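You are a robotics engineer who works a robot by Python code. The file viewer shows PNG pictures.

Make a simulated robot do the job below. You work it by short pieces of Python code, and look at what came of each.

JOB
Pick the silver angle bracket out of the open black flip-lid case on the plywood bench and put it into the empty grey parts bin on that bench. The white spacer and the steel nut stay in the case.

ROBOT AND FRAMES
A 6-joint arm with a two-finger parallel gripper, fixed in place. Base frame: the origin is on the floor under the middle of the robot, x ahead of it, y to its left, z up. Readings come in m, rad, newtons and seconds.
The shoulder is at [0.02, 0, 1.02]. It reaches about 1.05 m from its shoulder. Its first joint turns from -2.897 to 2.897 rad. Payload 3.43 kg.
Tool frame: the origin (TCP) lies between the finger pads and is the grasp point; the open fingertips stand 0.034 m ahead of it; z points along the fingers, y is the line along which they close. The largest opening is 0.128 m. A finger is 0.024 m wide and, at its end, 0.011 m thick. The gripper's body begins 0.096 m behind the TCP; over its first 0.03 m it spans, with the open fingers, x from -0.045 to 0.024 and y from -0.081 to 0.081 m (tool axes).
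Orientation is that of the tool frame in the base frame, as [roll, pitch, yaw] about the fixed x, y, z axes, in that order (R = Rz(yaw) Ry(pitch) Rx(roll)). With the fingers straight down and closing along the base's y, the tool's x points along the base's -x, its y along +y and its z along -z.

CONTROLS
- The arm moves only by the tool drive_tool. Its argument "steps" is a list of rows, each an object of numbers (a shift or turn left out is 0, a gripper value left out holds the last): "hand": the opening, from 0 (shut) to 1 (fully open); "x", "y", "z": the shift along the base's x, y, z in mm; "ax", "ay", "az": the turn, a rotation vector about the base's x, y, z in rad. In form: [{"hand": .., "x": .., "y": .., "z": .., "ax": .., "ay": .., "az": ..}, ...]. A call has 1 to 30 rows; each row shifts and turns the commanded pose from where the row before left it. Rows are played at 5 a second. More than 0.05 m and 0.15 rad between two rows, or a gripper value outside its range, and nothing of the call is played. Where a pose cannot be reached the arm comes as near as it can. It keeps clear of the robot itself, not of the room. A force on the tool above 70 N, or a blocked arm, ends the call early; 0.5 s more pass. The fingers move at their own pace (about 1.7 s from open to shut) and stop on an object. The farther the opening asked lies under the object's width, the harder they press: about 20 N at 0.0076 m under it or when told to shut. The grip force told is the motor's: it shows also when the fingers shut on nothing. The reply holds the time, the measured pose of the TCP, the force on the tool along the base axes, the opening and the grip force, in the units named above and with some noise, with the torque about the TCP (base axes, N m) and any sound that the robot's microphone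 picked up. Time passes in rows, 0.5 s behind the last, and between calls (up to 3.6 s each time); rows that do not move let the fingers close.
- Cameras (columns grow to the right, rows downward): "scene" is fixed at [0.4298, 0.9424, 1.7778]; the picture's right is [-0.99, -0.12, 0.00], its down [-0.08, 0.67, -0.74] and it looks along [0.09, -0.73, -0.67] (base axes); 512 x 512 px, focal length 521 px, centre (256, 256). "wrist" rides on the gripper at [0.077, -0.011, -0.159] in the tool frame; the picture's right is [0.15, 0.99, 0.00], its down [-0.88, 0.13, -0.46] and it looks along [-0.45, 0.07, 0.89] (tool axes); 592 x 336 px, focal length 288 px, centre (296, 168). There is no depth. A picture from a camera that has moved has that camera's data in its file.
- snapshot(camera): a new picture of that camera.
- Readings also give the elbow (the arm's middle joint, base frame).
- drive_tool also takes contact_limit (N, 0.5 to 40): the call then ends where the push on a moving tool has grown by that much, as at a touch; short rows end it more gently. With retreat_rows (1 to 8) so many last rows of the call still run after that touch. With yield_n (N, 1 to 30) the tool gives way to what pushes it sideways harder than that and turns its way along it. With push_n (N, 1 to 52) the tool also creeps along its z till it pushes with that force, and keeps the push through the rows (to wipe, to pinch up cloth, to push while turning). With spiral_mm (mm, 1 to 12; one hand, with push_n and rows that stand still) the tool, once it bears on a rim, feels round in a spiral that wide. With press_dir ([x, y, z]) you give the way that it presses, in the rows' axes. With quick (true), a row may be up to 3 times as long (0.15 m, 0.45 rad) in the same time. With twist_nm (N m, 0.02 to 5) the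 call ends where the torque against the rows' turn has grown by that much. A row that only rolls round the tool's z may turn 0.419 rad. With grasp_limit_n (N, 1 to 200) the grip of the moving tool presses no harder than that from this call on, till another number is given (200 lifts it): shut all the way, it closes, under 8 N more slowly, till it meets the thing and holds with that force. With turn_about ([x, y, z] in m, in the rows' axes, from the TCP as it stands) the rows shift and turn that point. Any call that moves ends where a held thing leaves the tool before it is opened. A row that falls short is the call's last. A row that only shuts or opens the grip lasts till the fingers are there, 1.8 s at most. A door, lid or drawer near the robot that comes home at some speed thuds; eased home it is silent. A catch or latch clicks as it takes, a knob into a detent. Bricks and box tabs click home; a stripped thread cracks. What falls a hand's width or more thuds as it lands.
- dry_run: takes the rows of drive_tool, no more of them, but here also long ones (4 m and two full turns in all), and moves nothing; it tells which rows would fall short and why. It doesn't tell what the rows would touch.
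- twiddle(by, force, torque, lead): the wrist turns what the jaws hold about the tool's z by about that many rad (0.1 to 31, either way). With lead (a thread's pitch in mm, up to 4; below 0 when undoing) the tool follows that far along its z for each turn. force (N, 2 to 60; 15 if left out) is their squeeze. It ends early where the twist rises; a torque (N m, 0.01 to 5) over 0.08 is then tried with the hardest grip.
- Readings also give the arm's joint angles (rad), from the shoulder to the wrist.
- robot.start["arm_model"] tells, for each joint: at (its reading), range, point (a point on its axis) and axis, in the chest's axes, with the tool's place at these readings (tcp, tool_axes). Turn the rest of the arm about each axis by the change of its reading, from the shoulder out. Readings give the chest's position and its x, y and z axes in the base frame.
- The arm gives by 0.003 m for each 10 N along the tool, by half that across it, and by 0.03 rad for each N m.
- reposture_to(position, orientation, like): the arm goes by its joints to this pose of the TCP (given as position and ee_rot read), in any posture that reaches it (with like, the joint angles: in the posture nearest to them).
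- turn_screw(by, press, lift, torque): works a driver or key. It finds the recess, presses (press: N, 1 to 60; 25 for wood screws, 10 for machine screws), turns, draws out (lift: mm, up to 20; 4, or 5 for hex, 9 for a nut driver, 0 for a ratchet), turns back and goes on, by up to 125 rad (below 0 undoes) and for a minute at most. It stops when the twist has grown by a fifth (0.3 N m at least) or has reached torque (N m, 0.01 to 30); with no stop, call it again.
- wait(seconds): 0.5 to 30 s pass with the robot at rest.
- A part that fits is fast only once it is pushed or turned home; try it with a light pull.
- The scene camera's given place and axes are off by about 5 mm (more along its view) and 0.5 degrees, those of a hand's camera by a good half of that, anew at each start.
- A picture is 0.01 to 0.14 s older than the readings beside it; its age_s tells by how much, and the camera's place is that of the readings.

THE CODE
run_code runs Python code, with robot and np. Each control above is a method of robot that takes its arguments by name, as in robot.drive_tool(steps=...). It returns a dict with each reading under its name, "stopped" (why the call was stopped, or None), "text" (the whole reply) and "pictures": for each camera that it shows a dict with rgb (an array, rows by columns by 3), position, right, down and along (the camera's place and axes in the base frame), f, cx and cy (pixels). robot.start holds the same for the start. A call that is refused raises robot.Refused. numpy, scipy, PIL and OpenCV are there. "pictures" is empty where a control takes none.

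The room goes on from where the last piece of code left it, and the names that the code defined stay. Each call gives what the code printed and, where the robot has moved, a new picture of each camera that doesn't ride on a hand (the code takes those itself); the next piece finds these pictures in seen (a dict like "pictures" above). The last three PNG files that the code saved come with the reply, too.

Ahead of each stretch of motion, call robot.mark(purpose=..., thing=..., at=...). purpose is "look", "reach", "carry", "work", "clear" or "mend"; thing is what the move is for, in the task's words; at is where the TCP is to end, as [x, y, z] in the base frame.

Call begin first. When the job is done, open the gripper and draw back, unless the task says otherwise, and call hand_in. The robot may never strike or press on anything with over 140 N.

Request:
begin()

```text
The code runs in /workdir/runs/start0.
time_s: 0.0
position: [0.213, 0.3139, 1.3021]
ee_rot: [-3.141, 0.002, 3.14]
force: [-1.1, 0.6, -0.5]
ft_torque: [-0.03, 0.03, 0.01]
grip_width: 0.1281
grip_force: 0.0
joint angles: [-1.021, -0.133, 0.0, 1.461, 0.0, 1.812, 1.021]
elbow: [0.0117, -0.01, 1.4182]
chest position: [0.0004, -0.0006, 1.019]
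chest axes: [[1.0, -0.0002, -0.0001], [0.0002, 1.0, 0.0], [0.0001, 0.0, 1.0]]
at 0 s; pictures: scene
```

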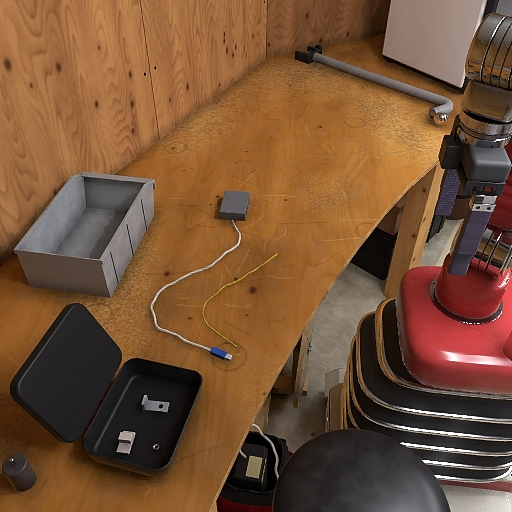

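```python
from PIL import Image
import json
s=robot.start
print({k:v for k,v in s.items() if k not in('pictures','text')})
def save(p,name,scale=2,box=None):
    im=Image.fromarray(np.asarray(p['rgb']).astype(np.uint8))
    if box: im=im.crop(box)
    im=im.resize((int(im.width*scale),int(im.height*scale)),Image.BICUBIC); im.save(name)
def info(p): print({k:v for k,v in p.items() if k!='rgb'})
sc=robot.snapshot(camera='scene')['pictures']['scene']; info(sc)
w0=robot.snapshot(camera='wrist')['pictures']['wrist']; info(w0)
save(sc,'scene.png',2); save(sc,'case.png',5,(0,290,220,500)); save(w0,'wrist.png',2)
```

```text
{'stopped': None, 'time_s': 0.0, 'position': [0.213, 0.3139, 1.3021], 'ee_rot': [-3.141, 0.002, 3.14], 'force': [-1.1, 0.6, -0.5], 'ft_torque': [-0.03, 0.03, 0.01], 'grip_width': 0.1281, 'grip_force': 0.0, 'joint angles': [-1.021, -0.133, 0.0, 1.461, 0.0, 1.812, 1.021], 'elbow': [0.0117, -0.01, 1.4182], 'chest position': [0.0004, -0.0006, 1.019], 'chest axes': [[1.0, -0.0002, -0.0001], [0.0002, 1.0, 0.0], [0.0001, 0.0, 1.0]], 'arm_model': {'at': [-1.02084, -0.13195, 0.0, 1.46154, -0.00017, 1.81183, 1.02067], 'range': [[-2.86234, 2.86234], [-1.46608, 2.05949], [0.0, 0.0], [0.03491, 2.56563], [-2.86234, 2.86234], [-2.00713, 2.00713], [-3.00197, 3.00197]], 'point': [[0.0199, 0.0, -0.1735], [0.0199, 0.0, 0.0015], [0.0117, -0.0134, 0.12], [0.0132, -0.0109, 0.4017], [0.0734, 0.0874, 0.4713], [0.212, 0.3134, 0.5365], [0.212, 0.3134, 0.4665]], 'axis': [[0.0001, 0.0, -1.0], [-0.8525, 0.5227, -0.0001], [0.0, 0.0, 0.0], [-0.8525, 0.5227, -0.0001], [0.5075, 0.8279, 0.2389], [-0.8525, 0.5227, -0.0002], [0.0003, 0.0001, -1.0]], 'slides': [False, False, False, False, False, False, False], 'tcp': [0.2121, 0.3135, 0.2855], 'tool_axes': [[-1.0, -0.0001, -0.0003], [-0.0001, 1.0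, 0.0001], [0.0003, 0.0001, -1.0]]}}
{'position': array([0.4298, 0.9424, 1.7778]), 'right': array([-0.9922, -0.1245,  0.    ]), 'down': array([-0.084 ,  0.6695, -0.738 ]), 'along': array([ 0.0919, -0.7323, -0.6748]), 'f': 521.1, 'cx': 256.0, 'cy': 256.0, 'age_s': 0.111}
{'position': array([0.1352, 0.301 , 1.4624]), 'right': array([-0.1478,  0.989 , -0.    ]), 'down': array([0.8803, 0.1316, 0.4558]), 'along': array([ 0.4508,  0.0674, -0.8901]), 'f': 287.7, 'cx': 296.0, 'cy': 168.0, 'age_s': 0.047}
at 0 s; pictures: scene.png, case.png, wrist.png
```

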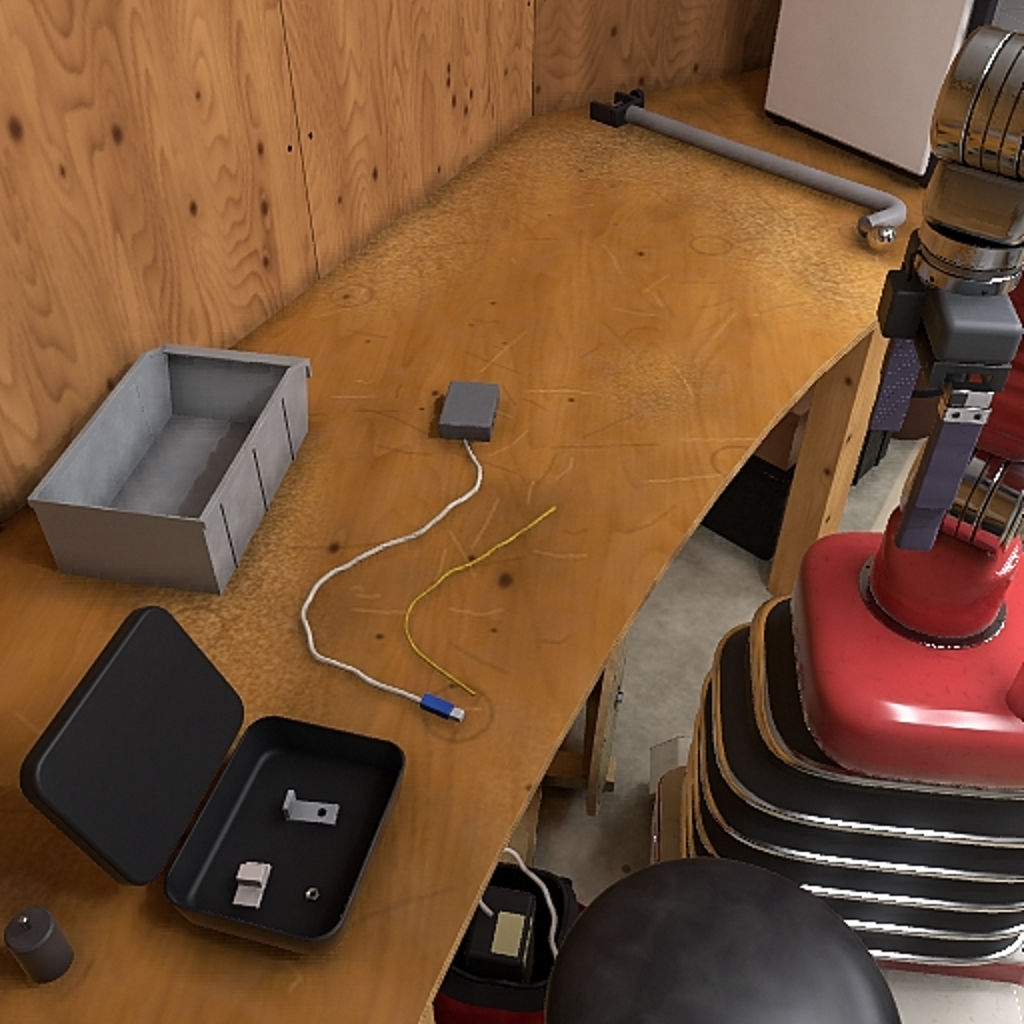

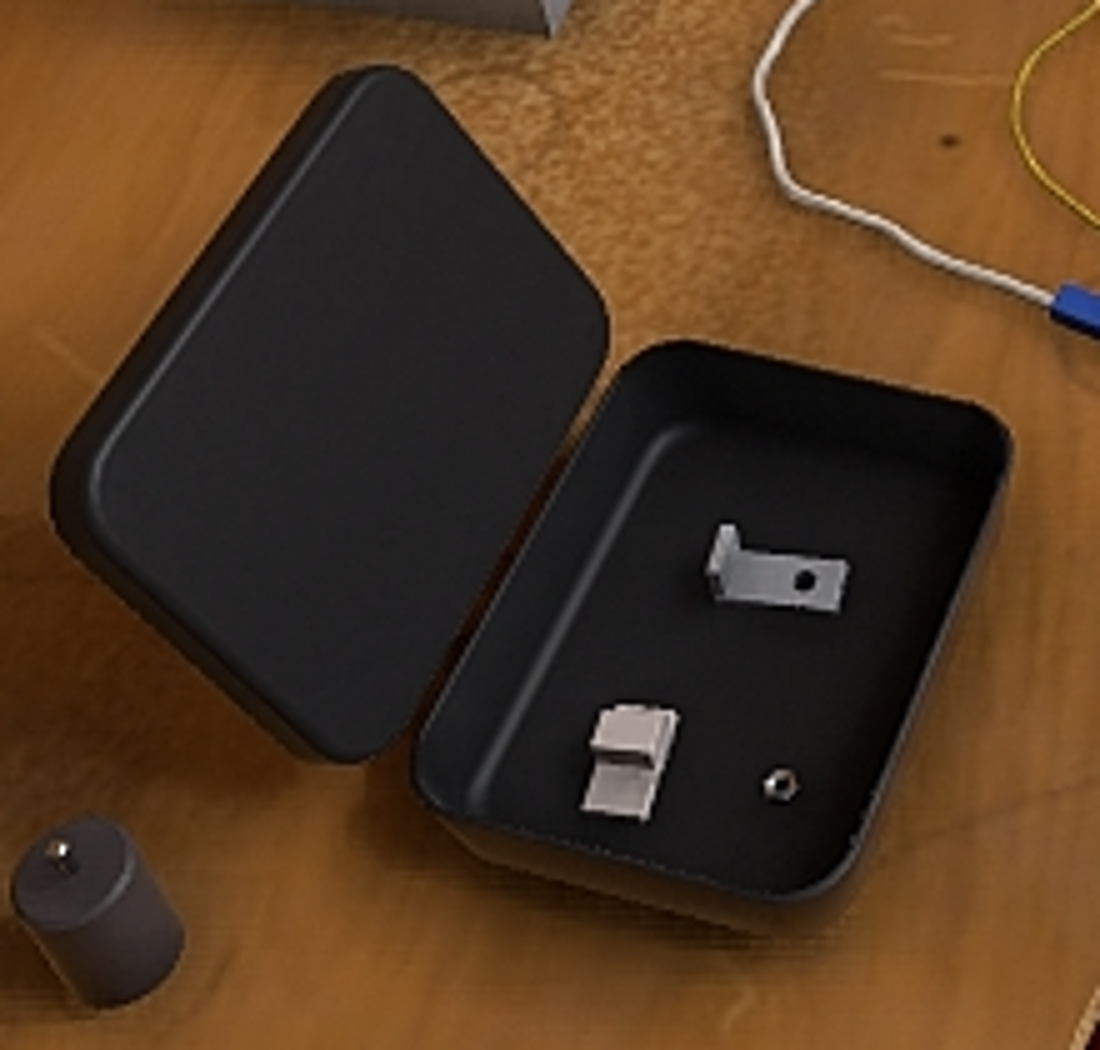

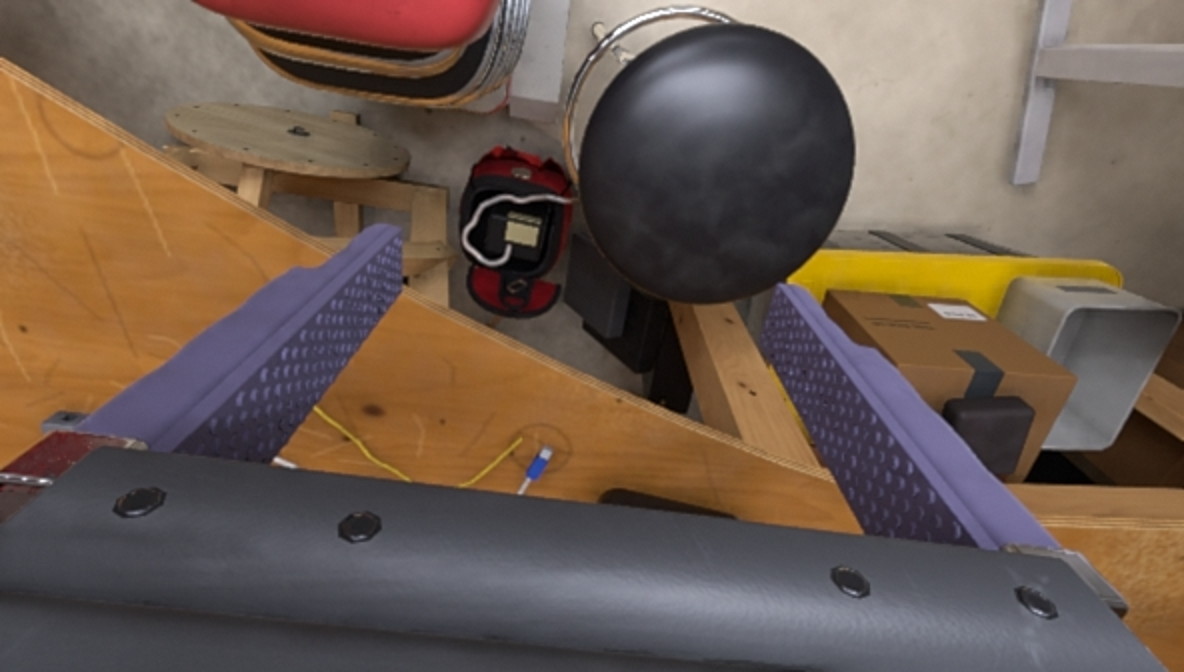

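```python
def ray(p,u,v):
    d=np.array(p['along'])+np.array(p['right'])*(u-p['cx'])/p['f']+np.array(p['down'])*(v-p['cy'])/p['f']
    return np.array(p['position']),d/np.linalg.norm(d)
def tri(*obs):
    A=np.zeros((3,3));b=np.zeros(3);R=[]
    for p,u,v in obs:
        o,d=ray(p,u,v);M=np.eye(3)-np.outer(d,d);A+=M;b+=M@o;R.append((o,M))
    x=np.linalg.solve(A,b);return x.round(4),[round(float(np.linalg.norm(M@(x-o))),4) for o,M in R]
def onz(p,u,v,z):
    o,d=ray(p,u,v);return (o+d*(z-o[2])/d[2]).round(4)
def proj(p,x):
    r=np.array(x)-p['position'];z=r@p['along'];return np.array([p['cx']+p['f']*(r@p['right'])/z,p['cy']+p['f']*(r@p['down'])/z])
for a,b in [((505,580),(373,410)),((438,706),(537,467)),((474,693),(521,439)),((458,714),(547,453))]:
    print(tri((sc,a[0]/2,a[1]/2),(w0,b[0]/2,b[1]/2)))
save(sc,'bin.png',6,(0,160,170,310))
```

```text
(array([0.5446, 0.1096, 0.9077]), [0.0044, 0.0044])
(array([0.5882, 0.3057, 0.9207]), [0.0049, 0.0049])
(array([0.5545, 0.2823, 0.9161]), [0.004, 0.004])
(array([0.5657, 0.3146, 0.9217]), [0.0041, 0.0041])
at 0 s; pictures: bin.png
```

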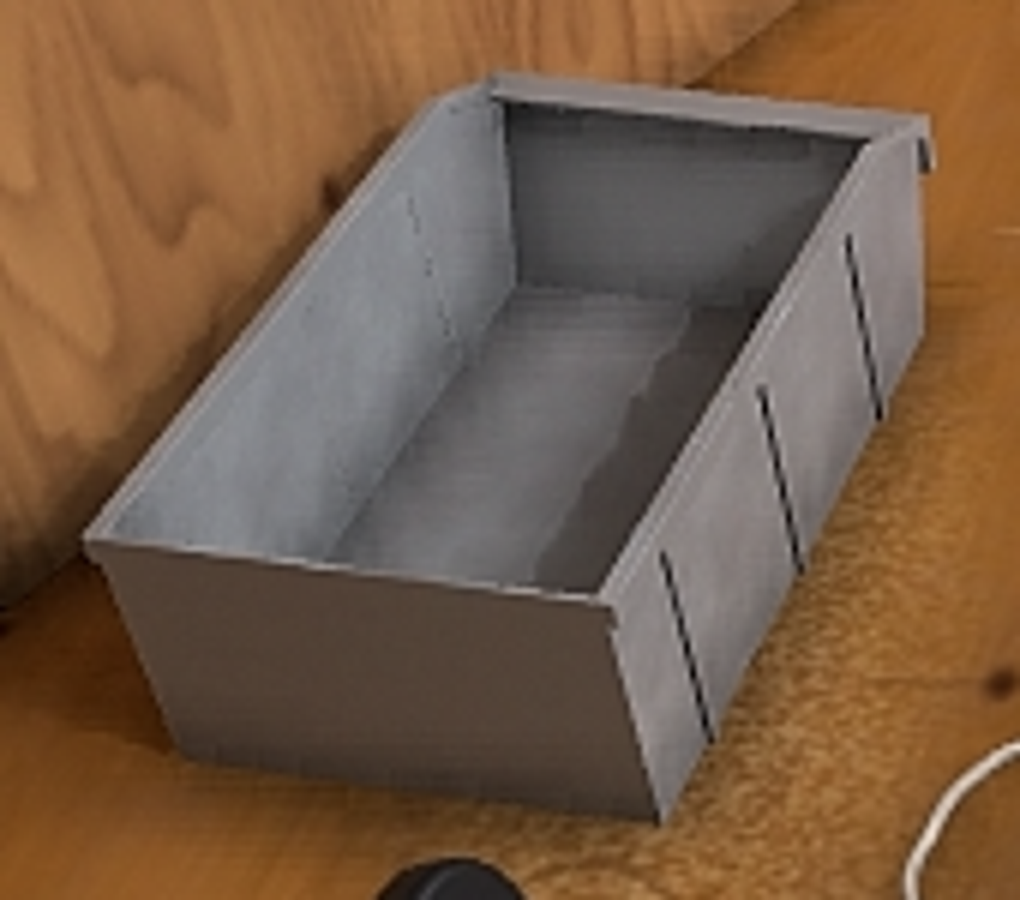

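```python
zb=0.912
def C(u,v): return (u/5,290+v/5)
def B(u,v): return (u/6,160+v/6)
for n,uv,z in [('br hole',C(805,580),zb+.005),('br c1',C(848,560),zb+.005),('br c2',C(838,610),zb+.005),('br c3',C(718,600),zb+.005),('br c4',C(740,550),zb+.005),
 ('spacer',C(625,780),zb+.005),('nut',C(781,785),zb+.005),
 ('rim a',C(650,330),zb+.045),('rim b',C(1030,410),zb+.045),('rim c',C(830,920),zb+.045),('rim d',C(395,800),zb+.045),
 ('bin b1',B(185,755),zb),('bin b2',B(660,825),zb),('bin b3',B(922,335),zb),('bin b4',B(517,287),zb)]:
    print(n,onz(sc,*uv,z))
for h in (.07,.09,.1,.11,.12):
    print(h,[onz(sc,*B(*uv),zb+h) for uv in [(88,540),(610,603),(925,120),(495,78)]])
for h in (.1,.13,.15,.17,.19):
    print(h,[onz(sc,*C(*uv),zb+h) for uv in [(370,50),(35,510)]])
```

```text
br hole [0.671  0.4409 0.917 ]
br c1 [0.6572 0.4307 0.917 ]
br c2 [0.6557 0.4516 0.917 ]
br c3 [0.7008 0.4531 0.917 ]
br c4 [0.6985 0.4316 0.917 ]
spacer [0.7132 0.5257 0.917 ]
nut [0.6585 0.5207 0.917 ]
rim a [0.7472 0.3656 0.957 ]
rim b [0.5945 0.3835 0.957 ]
rim c [0.6202 0.583  0.957 ]
rim d [0.7735 0.5614 0.957 ]
bin b1 [1.0526 0.1694 0.912 ]
bin b2 [0.8585 0.1822 0.912 ]
bin b3 [ 0.8407 -0.1217  0.912 ]
bin b4 [ 1.0336 -0.1333  0.912 ]
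0.07 [array([1.0895, 0.1274, 0.982 ]), array([0.8796, 0.1367, 0.982 ]), array([ 0.848, -0.188,  0.982]), array([ 1.0519, -0.1965,  0.982 ])]
0.09 [array([1.073 , 0.1479, 1.002 ]), array([0.8683, 0.157 , 1.002 ]), array([ 0.8375, -0.1596,  1.002 ]), array([ 1.0363, -0.1678,  1.002 ])]
0.1 [array([1.0647, 0.1582, 1.012 ]), array([0.8627, 0.1671, 1.012 ]), array([ 0.8322, -0.1454,  1.012 ]), array([ 1.0285, -0.1535,  1.012 ])]
0.11 [array([1.0564, 0.1684, 1.022 ]), array([0.857 , 0.1772, 1.022 ]), array([ 0.827 , -0.1312,  1.022 ]), array([ 1.0206, -0.1392,  1.022 ])]
0.12 [array([1.0481, 0.1786, 1.032 ]), array([0.8514, 0.1873, 1.032 ]), array([ 0.8217, -0.1169,  1.032 ]), array([ 1.0128, -0.1249,  1.032 ])]
0.1 [array([0.8779, 0.2855, 1.012 ]), array([0.9102, 0.5027, 1.012 ])]
0.13 [array([0.8604, 0.3112, 1.042 ]), array([0.8913, 0.5199, 1.042 ])]
0.15 [array([0.8487, 0.3284, 1.062 ]), array([0.8788, 0.5314, 1.062 ])]
0.17 [array([0.837 , 0.3456, 1.082 ]), array([0.8662, 0.5429, 1.082 ])]
0.19 [array([0.8253, 0.3627, 1.102 ]), array([0.8537, 0.5543, 1.102 ])]
at 0 s; pictures: none, as the robot has not moved
```

```python
from scipy.spatial.transform import Rotation as Ro, Slerp
R0=Ro.from_matrix(np.diag([-1,1,-1.]))
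def ori(lean,yaw=0): return Ro.from_euler('z',yaw,degrees=True)*Ro.from_euler('y',-lean,degrees=True)*R0
print(ori(33).as_matrix().round(3))
cur={'p':np.array(s['position']),'R':Ro.from_euler('xyz',s['ee_rot']),'h':1.0}
def row(p0,r0,p1,r1,h=None):
    d=(np.array(p1)-p0)*1000;a=(r1*r0.inv()).as_rotvec()
    r=dict(x=float(d[0]),y=float(d[1]),z=float(d[2]),ax=float(a[0]),ay=float(a[1]),az=float(a[2]))
    if h is not None:r['hand']=float(h)
    return r
def dry(poses):
    p,r=cur['p'],cur['R'];rows=[]
    for p1,r1 in poses: rows.append(row(p,r,p1,r1));p,r=np.array(p1),r1
    print(robot.dry_run(steps=rows)['text'])
def tcp(tip,R): return np.array(tip)-0.034*R.as_matrix()[:,2]
Rg=ori(33,1.5)
base=[((0.58,0.43,1.2),ori(15,1)),((0.635,0.44,1.03),Rg),(tcp((.7,.442,.925),Rg),Rg),((0.65,0.43,1.08),Rg),((0.76,0.15,1.11),Rg),((0.90,0.02,1.10),ori(34))]
for x in (0.955,0.965,0.975):
    dry(base+[(tcp((x,0.02,.925),ori(34)),ori(34))])
save(sc,'grip.png',4,(400,0,512,290))
```

```text
[[-0.839  0.     0.545]
 [ 0.     1.     0.   ]
 [-0.545  0.    -0.839]]
every row is in reach
every row is in reach
would fall short: row 7 (row 7: the arm is stretched; short by 0.02 m and 0.0 rad; no clear posture reaches the last pose from here; it does with the tool turned by [0.314, -0.367, 0.209] rad about the base axes)
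at 0 s; pictures: scene, grip.png
```

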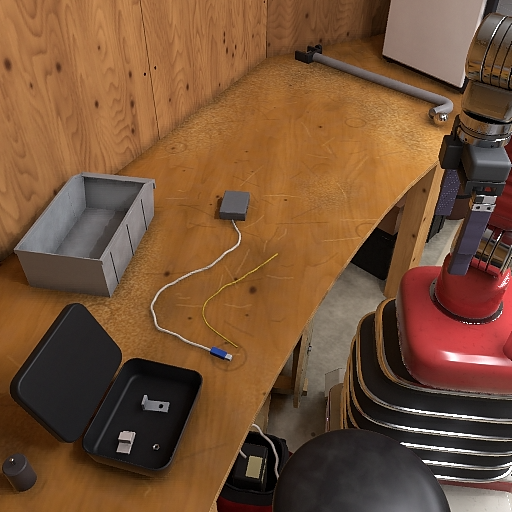

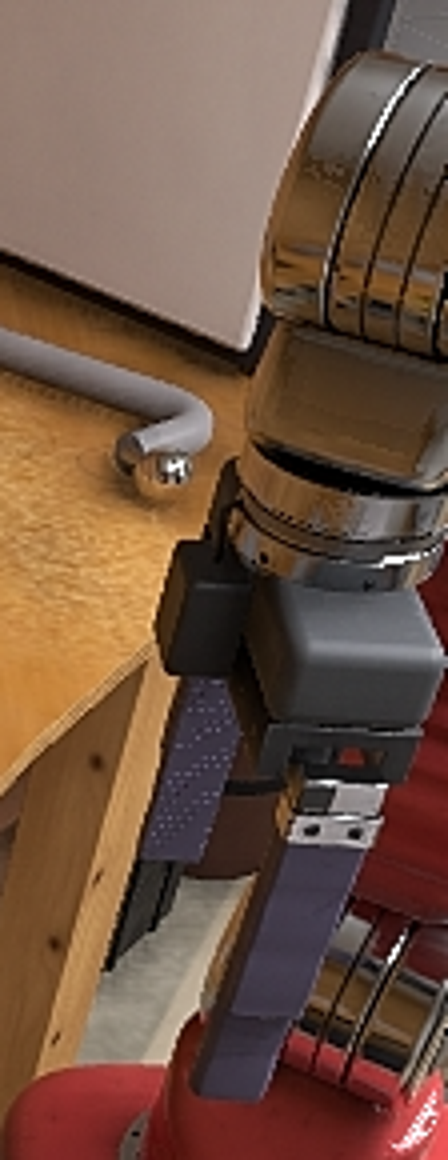

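```python
from scipy.interpolate import PchipInterpolator, CubicSpline
def plan(poses,n,h=None):
    P=np.array([cur['p']]+[np.array(p,float) for p,_ in poses]);Rs=Ro.concatenate([cur['R']]+[r for _,r in poses])
    L=np.r_[0,np.cumsum(np.linalg.norm(np.diff(P,axis=0),axis=1)+1e-6)]
    f=PchipInterpolator(L,P);sl=Slerp(L,Rs)
    t=(np.arange(n)+.5)/n; v=np.minimum(1,np.minimum(t,1-t)/0.3); u=np.cumsum(v)/v.sum()
    u=np.clip(u,0,1)
    return [(f(a*L[-1]),sl(a*L[-1]),None if h is None else cur['h']+(h-cur['h'])*a) for a in u]
def rows_of(pl):
    p,r=cur['p'],cur['R'];rows=[]
    for p1,r1,h in pl: rows.append(row(p,r,p1,r1,h));p,r=p1,r1
    return rows
def go(poses,n,h=None,**kw):
    pl=plan(poses,n,h);r=robot.drive_tool(steps=rows_of(pl),**kw)
    print(r['text'])
    if r['stopped']: cur['p']=np.array(r['position']);cur['R']=Ro.from_euler('xyz',r['ee_rot'])
    else: cur['p']=pl[-1][0];cur['R']=pl[-1][1]
    if h is not None: cur['h']=h
    print('cmd',cur['p'].round(4),cur['R'].as_euler('xyz').round(3))
    return r
def snap(c): return robot.snapshot(camera=c)['pictures'][c]
robot.mark(purpose='reach',thing='silver angle bracket',at=[0.58,0.43,1.18])
r=go([((0.42,0.38,1.275),ori(8,0.5)),((0.58,0.43,1.18),ori(18,1))],14,h=0.40)
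w1=snap('wrist');info(w1);save(w1,'wrist.png',2)
```

```text
time_s: 4.0
position: [0.5803, 0.4292, 1.1819]
ee_rot: [3.14, 0.312, -3.125]
force: [-0.6, 0.4, -0.2]
ft_torque: [-0.03, 0.03, -0.01]
grip_width: 0.052
grip_force: 0.0
joint angles: [-0.726, 0.578, 0.0, 0.866, -0.201, 1.459, 0.707]
elbow: [0.2093, 0.1665, 1.332]
joints allow a turn about the tool's z of: [2.269, -3.665]
chest position: [0.0007, -0.0006, 1.019]
chest axes: [[1.0, -0.0002, -0.0004], [0.0002, 1.0, -0.0001], [0.0004, 0.0001, 1.0]]
cmd [0.58 0.43 1.18] [-3.142  0.314 -3.124]
{'position': array([0.4583, 0.4154, 1.3084]), 'right': array([-0.1568,  0.9867, -0.0443]), 'down': array([0.6948, 0.1421, 0.705 ]), 'along': array([ 0.7018,  0.0798, -0.7078]), 'f': 287.7, 'cx': 296.0, 'cy': 168.0, 'age_s': 0.04}
at 4 s; pictures: scene, wrist.png
```

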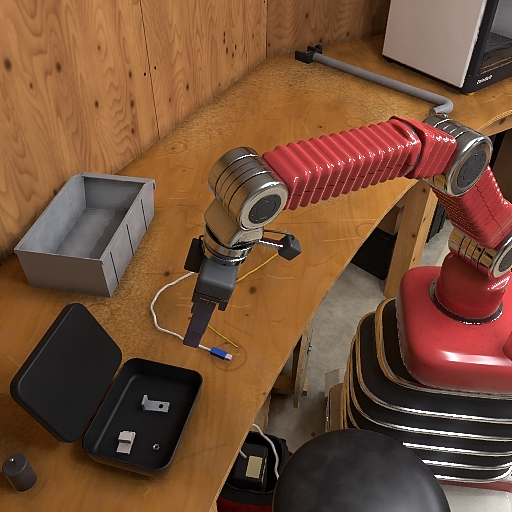

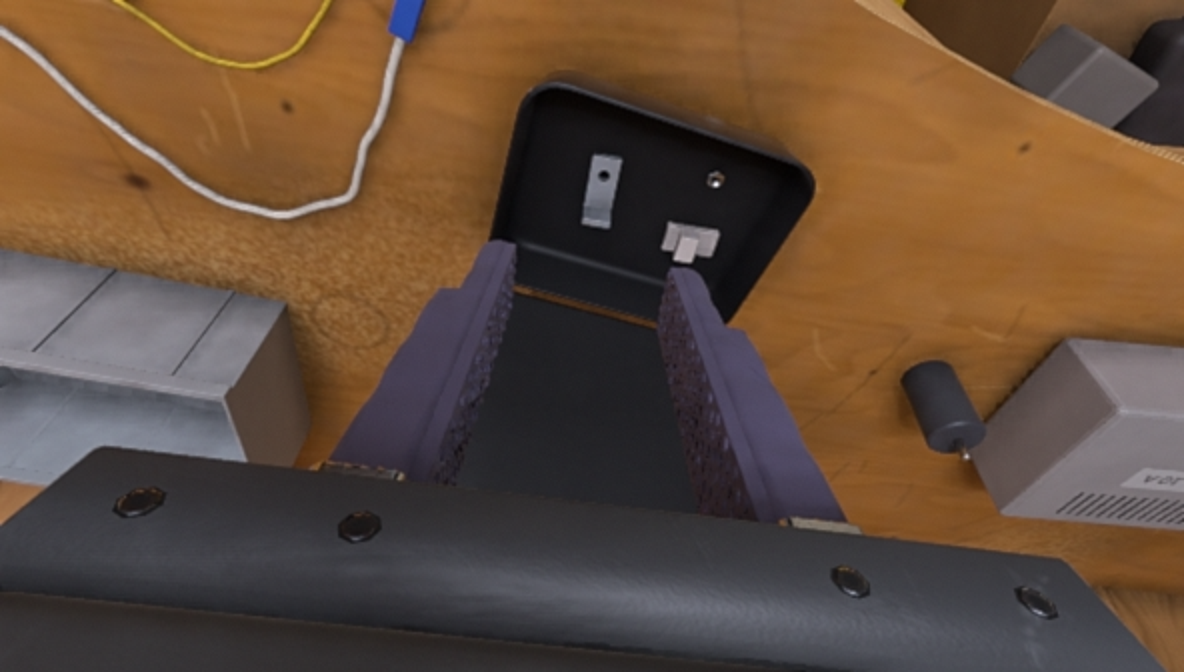

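```python
sc1=seen['scene']
for n,a,b in [('hole',C(805,580),(604,176)),('nut',C(781,785),(716,180)),('c1',C(848,560),(593,154)),('c2',C(838,610),(622,157)),
  ('knot',(333/2,548/2),(137,181)),('knot2',(379/2,637/2),(287,106)),('plug end',(421/2,700/2),(401,39)),('bin b2',B(660,825),(287,303)),('bin t2',B(610,603),(223,400)),('shaft',C(60,850),(966,456))]:
    print(n,tri((sc,*a),(w1,b[0]/2,b[1]/2)))
print(tri((w0,530/2,479/2),(w1,401/2,39/2)))
save(w1,'a.png',6,(240,25,420,175));save(sc1,'b.png',5,(160,140,330,360));save(w1,'c.png',5,(0,100,180,260))
```

```text
hole (array([0.6719, 0.4422, 0.9216]), [0.0023, 0.0023])
nut (array([0.6587, 0.5232, 0.9242]), [0.0022, 0.0022])
c1 (array([0.658 , 0.4312, 0.9194]), [0.0015, 0.0015])
c2 (array([0.6564, 0.4522, 0.9196]), [0.0015, 0.0015])
knot (array([0.7587, 0.0701, 0.8971]), [0.0054, 0.0054])
knot2 (array([0.6733, 0.2031, 0.8939]), [0.0027, 0.0027])
plug end (array([0.6072, 0.294 , 0.9068]), [0.0013, 0.0013])
bin b2 (array([0.8638, 0.1722, 0.9085]), [0.0055, 0.0055])
bin t2 (array([0.8548, 0.1775, 1.032 ]), [0.0069, 0.0069])
shaft (array([0.7549, 0.6772, 1.1129]), [0.0339, 0.0339])
(array([0.6005, 0.2988, 0.9326]), [0.0027, 0.0027])
at 4 s; pictures: a.png, b.png, c.png
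```

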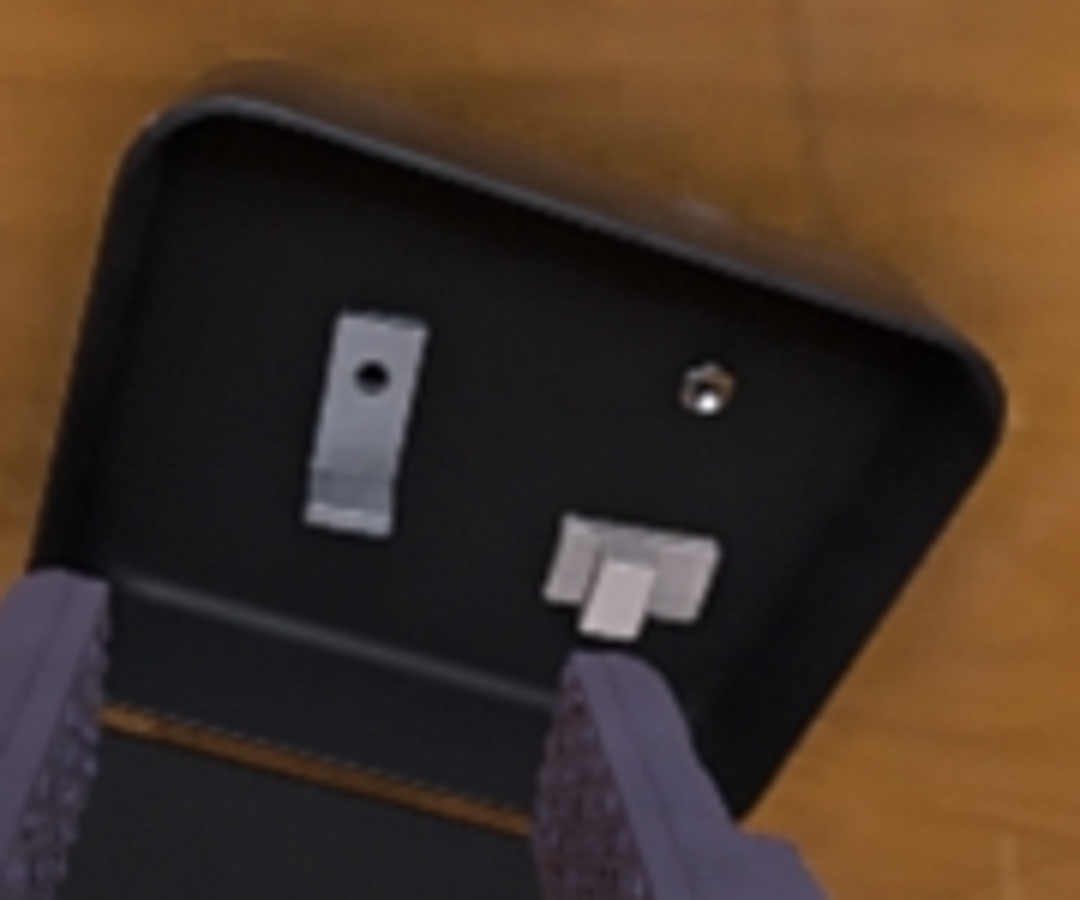

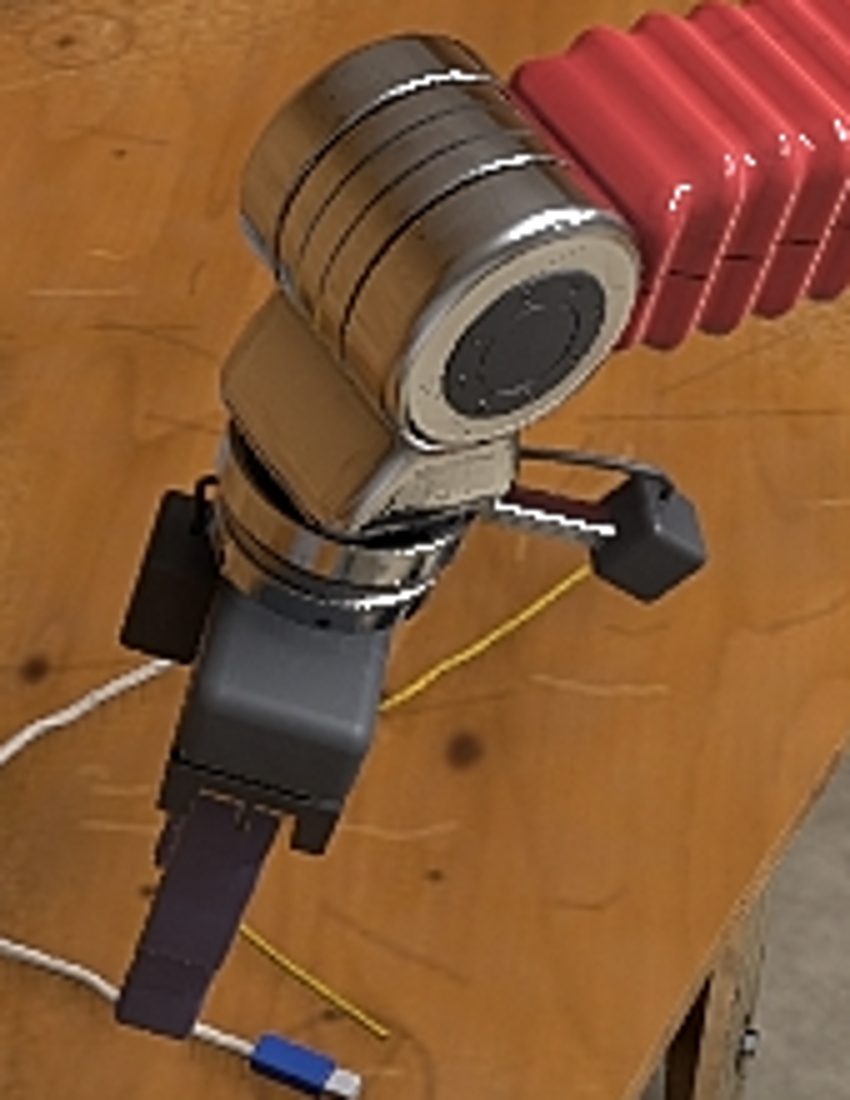

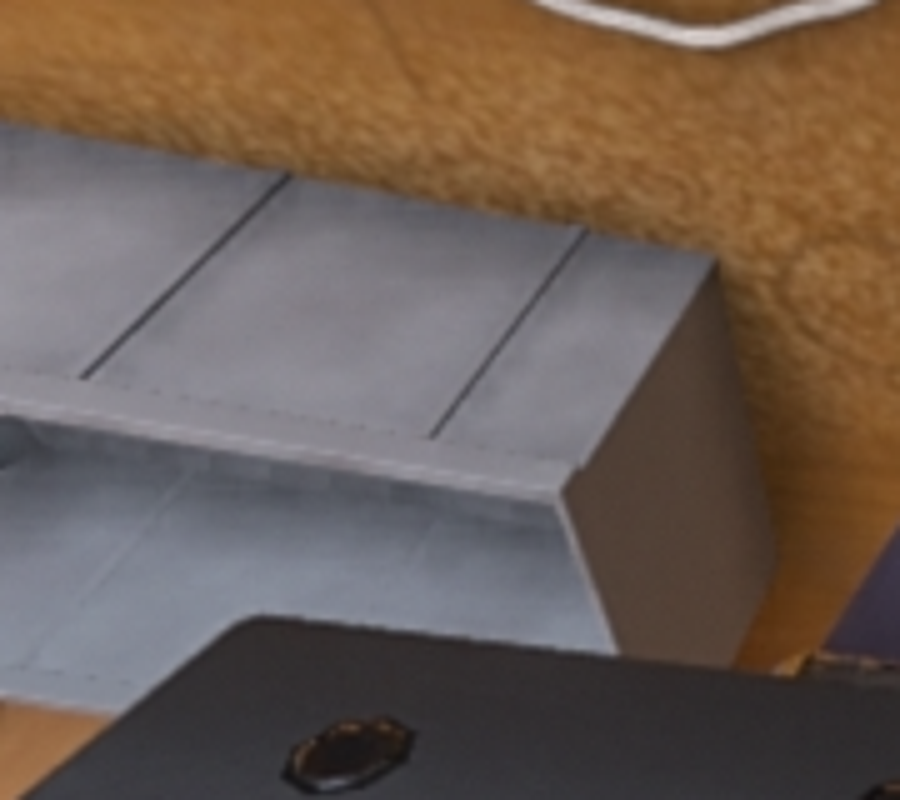

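```python
r1=r
robot.mark(purpose='reach',thing='silver angle bracket',at=[0.645,0.442,1.025])
r2=go([((0.645,0.442,1.025),ori(34,1.5))],7)
w2=snap('wrist');info(w2);save(w2,'wrist.png',2)
```

```text
time_s: 5.8
position: [0.6437, 0.441, 1.0265]
ee_rot: [3.139, 0.592, -3.116]
force: [0.1, 0.1, -0.3]
ft_torque: [-0.02, -0.03, -0.02]
grip_width: 0.052
grip_force: 0.1
joint angles: [-0.737, 0.6, 0.0, 1.293, -0.51, 0.84, 0.976]
elbow: [0.2141, 0.1762, 1.3266]
joints allow a turn about the tool's z of: [1.92, -3.84]
chest position: [0.0006, -0.0005, 1.019]
chest axes: [[1.0, -0.0001, -0.0004], [0.0001, 1.0, -0.0001], [0.0004, 0.0001, 1.0]]
cmd [0.645 0.442 1.025] [-3.142  0.593 -3.115]
{'position': array([0.4909, 0.4248, 1.1153]), 'right': array([-0.1479,  0.9856, -0.0816]), 'down': array([0.471 , 0.1428, 0.8705]), 'along': array([ 0.8697,  0.0903, -0.4854]), 'f': 287.7, 'cx': 296.0, 'cy': 168.0, 'age_s': 0.054}
at 6 s; pictures: scene, wrist.png
```

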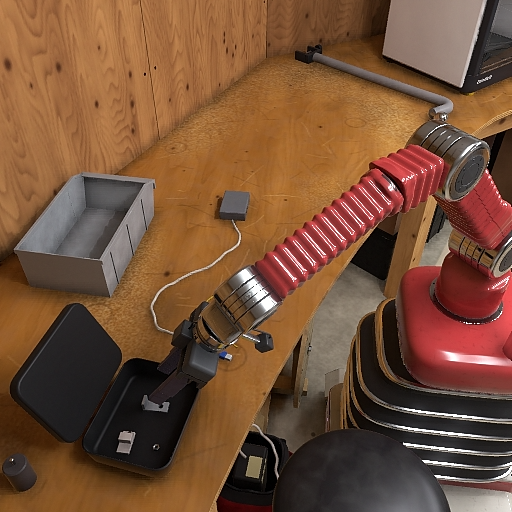

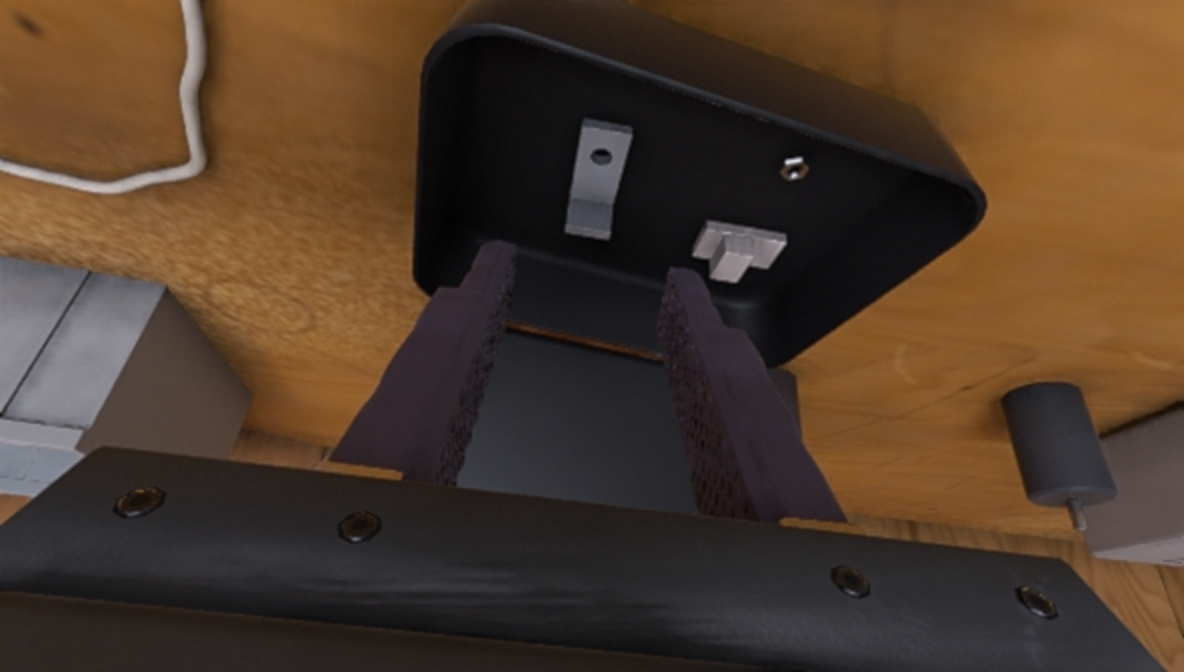

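```python
sc2=seen['scene']
save(w2,'a.png',7,(230,45,410,165));save(w2,'c.png',5,(0,100,180,260))
def ortho(p,z,x0=0.35,x1=1.0,y0=-0.15,y1=0.85,res=0.001):
    import cv2
    X,Y=np.meshgrid(np.arange(x0,x1,res),np.arange(y0,y1,res),indexing='ij')
    r=np.stack([X,Y,np.full_like(X,z)],-1)-p['position'];d=r@p['along']
    u=p['cx']+p['f']*(r@p['right'])/d-.5;v=p['cy']+p['f']*(r@p['down'])/d-.5
    return cv2.remap(np.asarray(p['rgb']).astype(np.uint8),u.astype('f4'),v.astype('f4'),cv2.INTER_CUBIC)
Image.fromarray(np.vstack([np.hstack([ortho(sc,.912),ortho(w0,.912)]),np.hstack([ortho(w1,.912),ortho(w2,.912)])])).save('o.png')
print(tri((w1,604/2,176/2),(w2,601.5/2,156/2)),tri((sc,*C(805,580)),(w2,601.5/2,156/2)))
def toolpt(r,q): return np.array(r['position'])+Ro.from_euler('xyz',r['ee_rot']).apply(q)
for q in [(.012,-.026,.034),(.012,.026,.034),(-.012,-.026,.034),(-.012,.026,.034)]:
    print(q,(proj(w2,toolpt(r2,q))-[230,45])*7)
for q in [(.012,-.064,.034),(.012,.064,.034),(-.012,-.064,.034),(-.012,.064,.034)]:
    print(q,proj(w0,toolpt(s,q))*2)
```

```text
(array([0.6739, 0.441 , 0.9223]), [0.0004, 0.0004]) (array([0.6713, 0.4419, 0.9224]), [0.0024, 0.0024])
(0.012, -0.026, 0.034) [228.31940457 534.173276  ]
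(0.012, 0.026, 0.034) [740.02789023 607.35992125]
(-0.012, -0.026, 0.034) [206.64912911 752.03224559]
(-0.012, 0.026, 0.034) [692.83422925 818.05416675]
(0.012, -0.064, 0.034) [417.88314833 227.97252078]
(0.012, 0.064, 0.034) [775.48294988 279.55454583]
(-0.012, -0.064, 0.034) [416.9928044  291.47621174]
(-0.012, 0.064, 0.034) [757.01167159 337.96570647]
at 6 s; pictures: a.png, c.png, o.png
```

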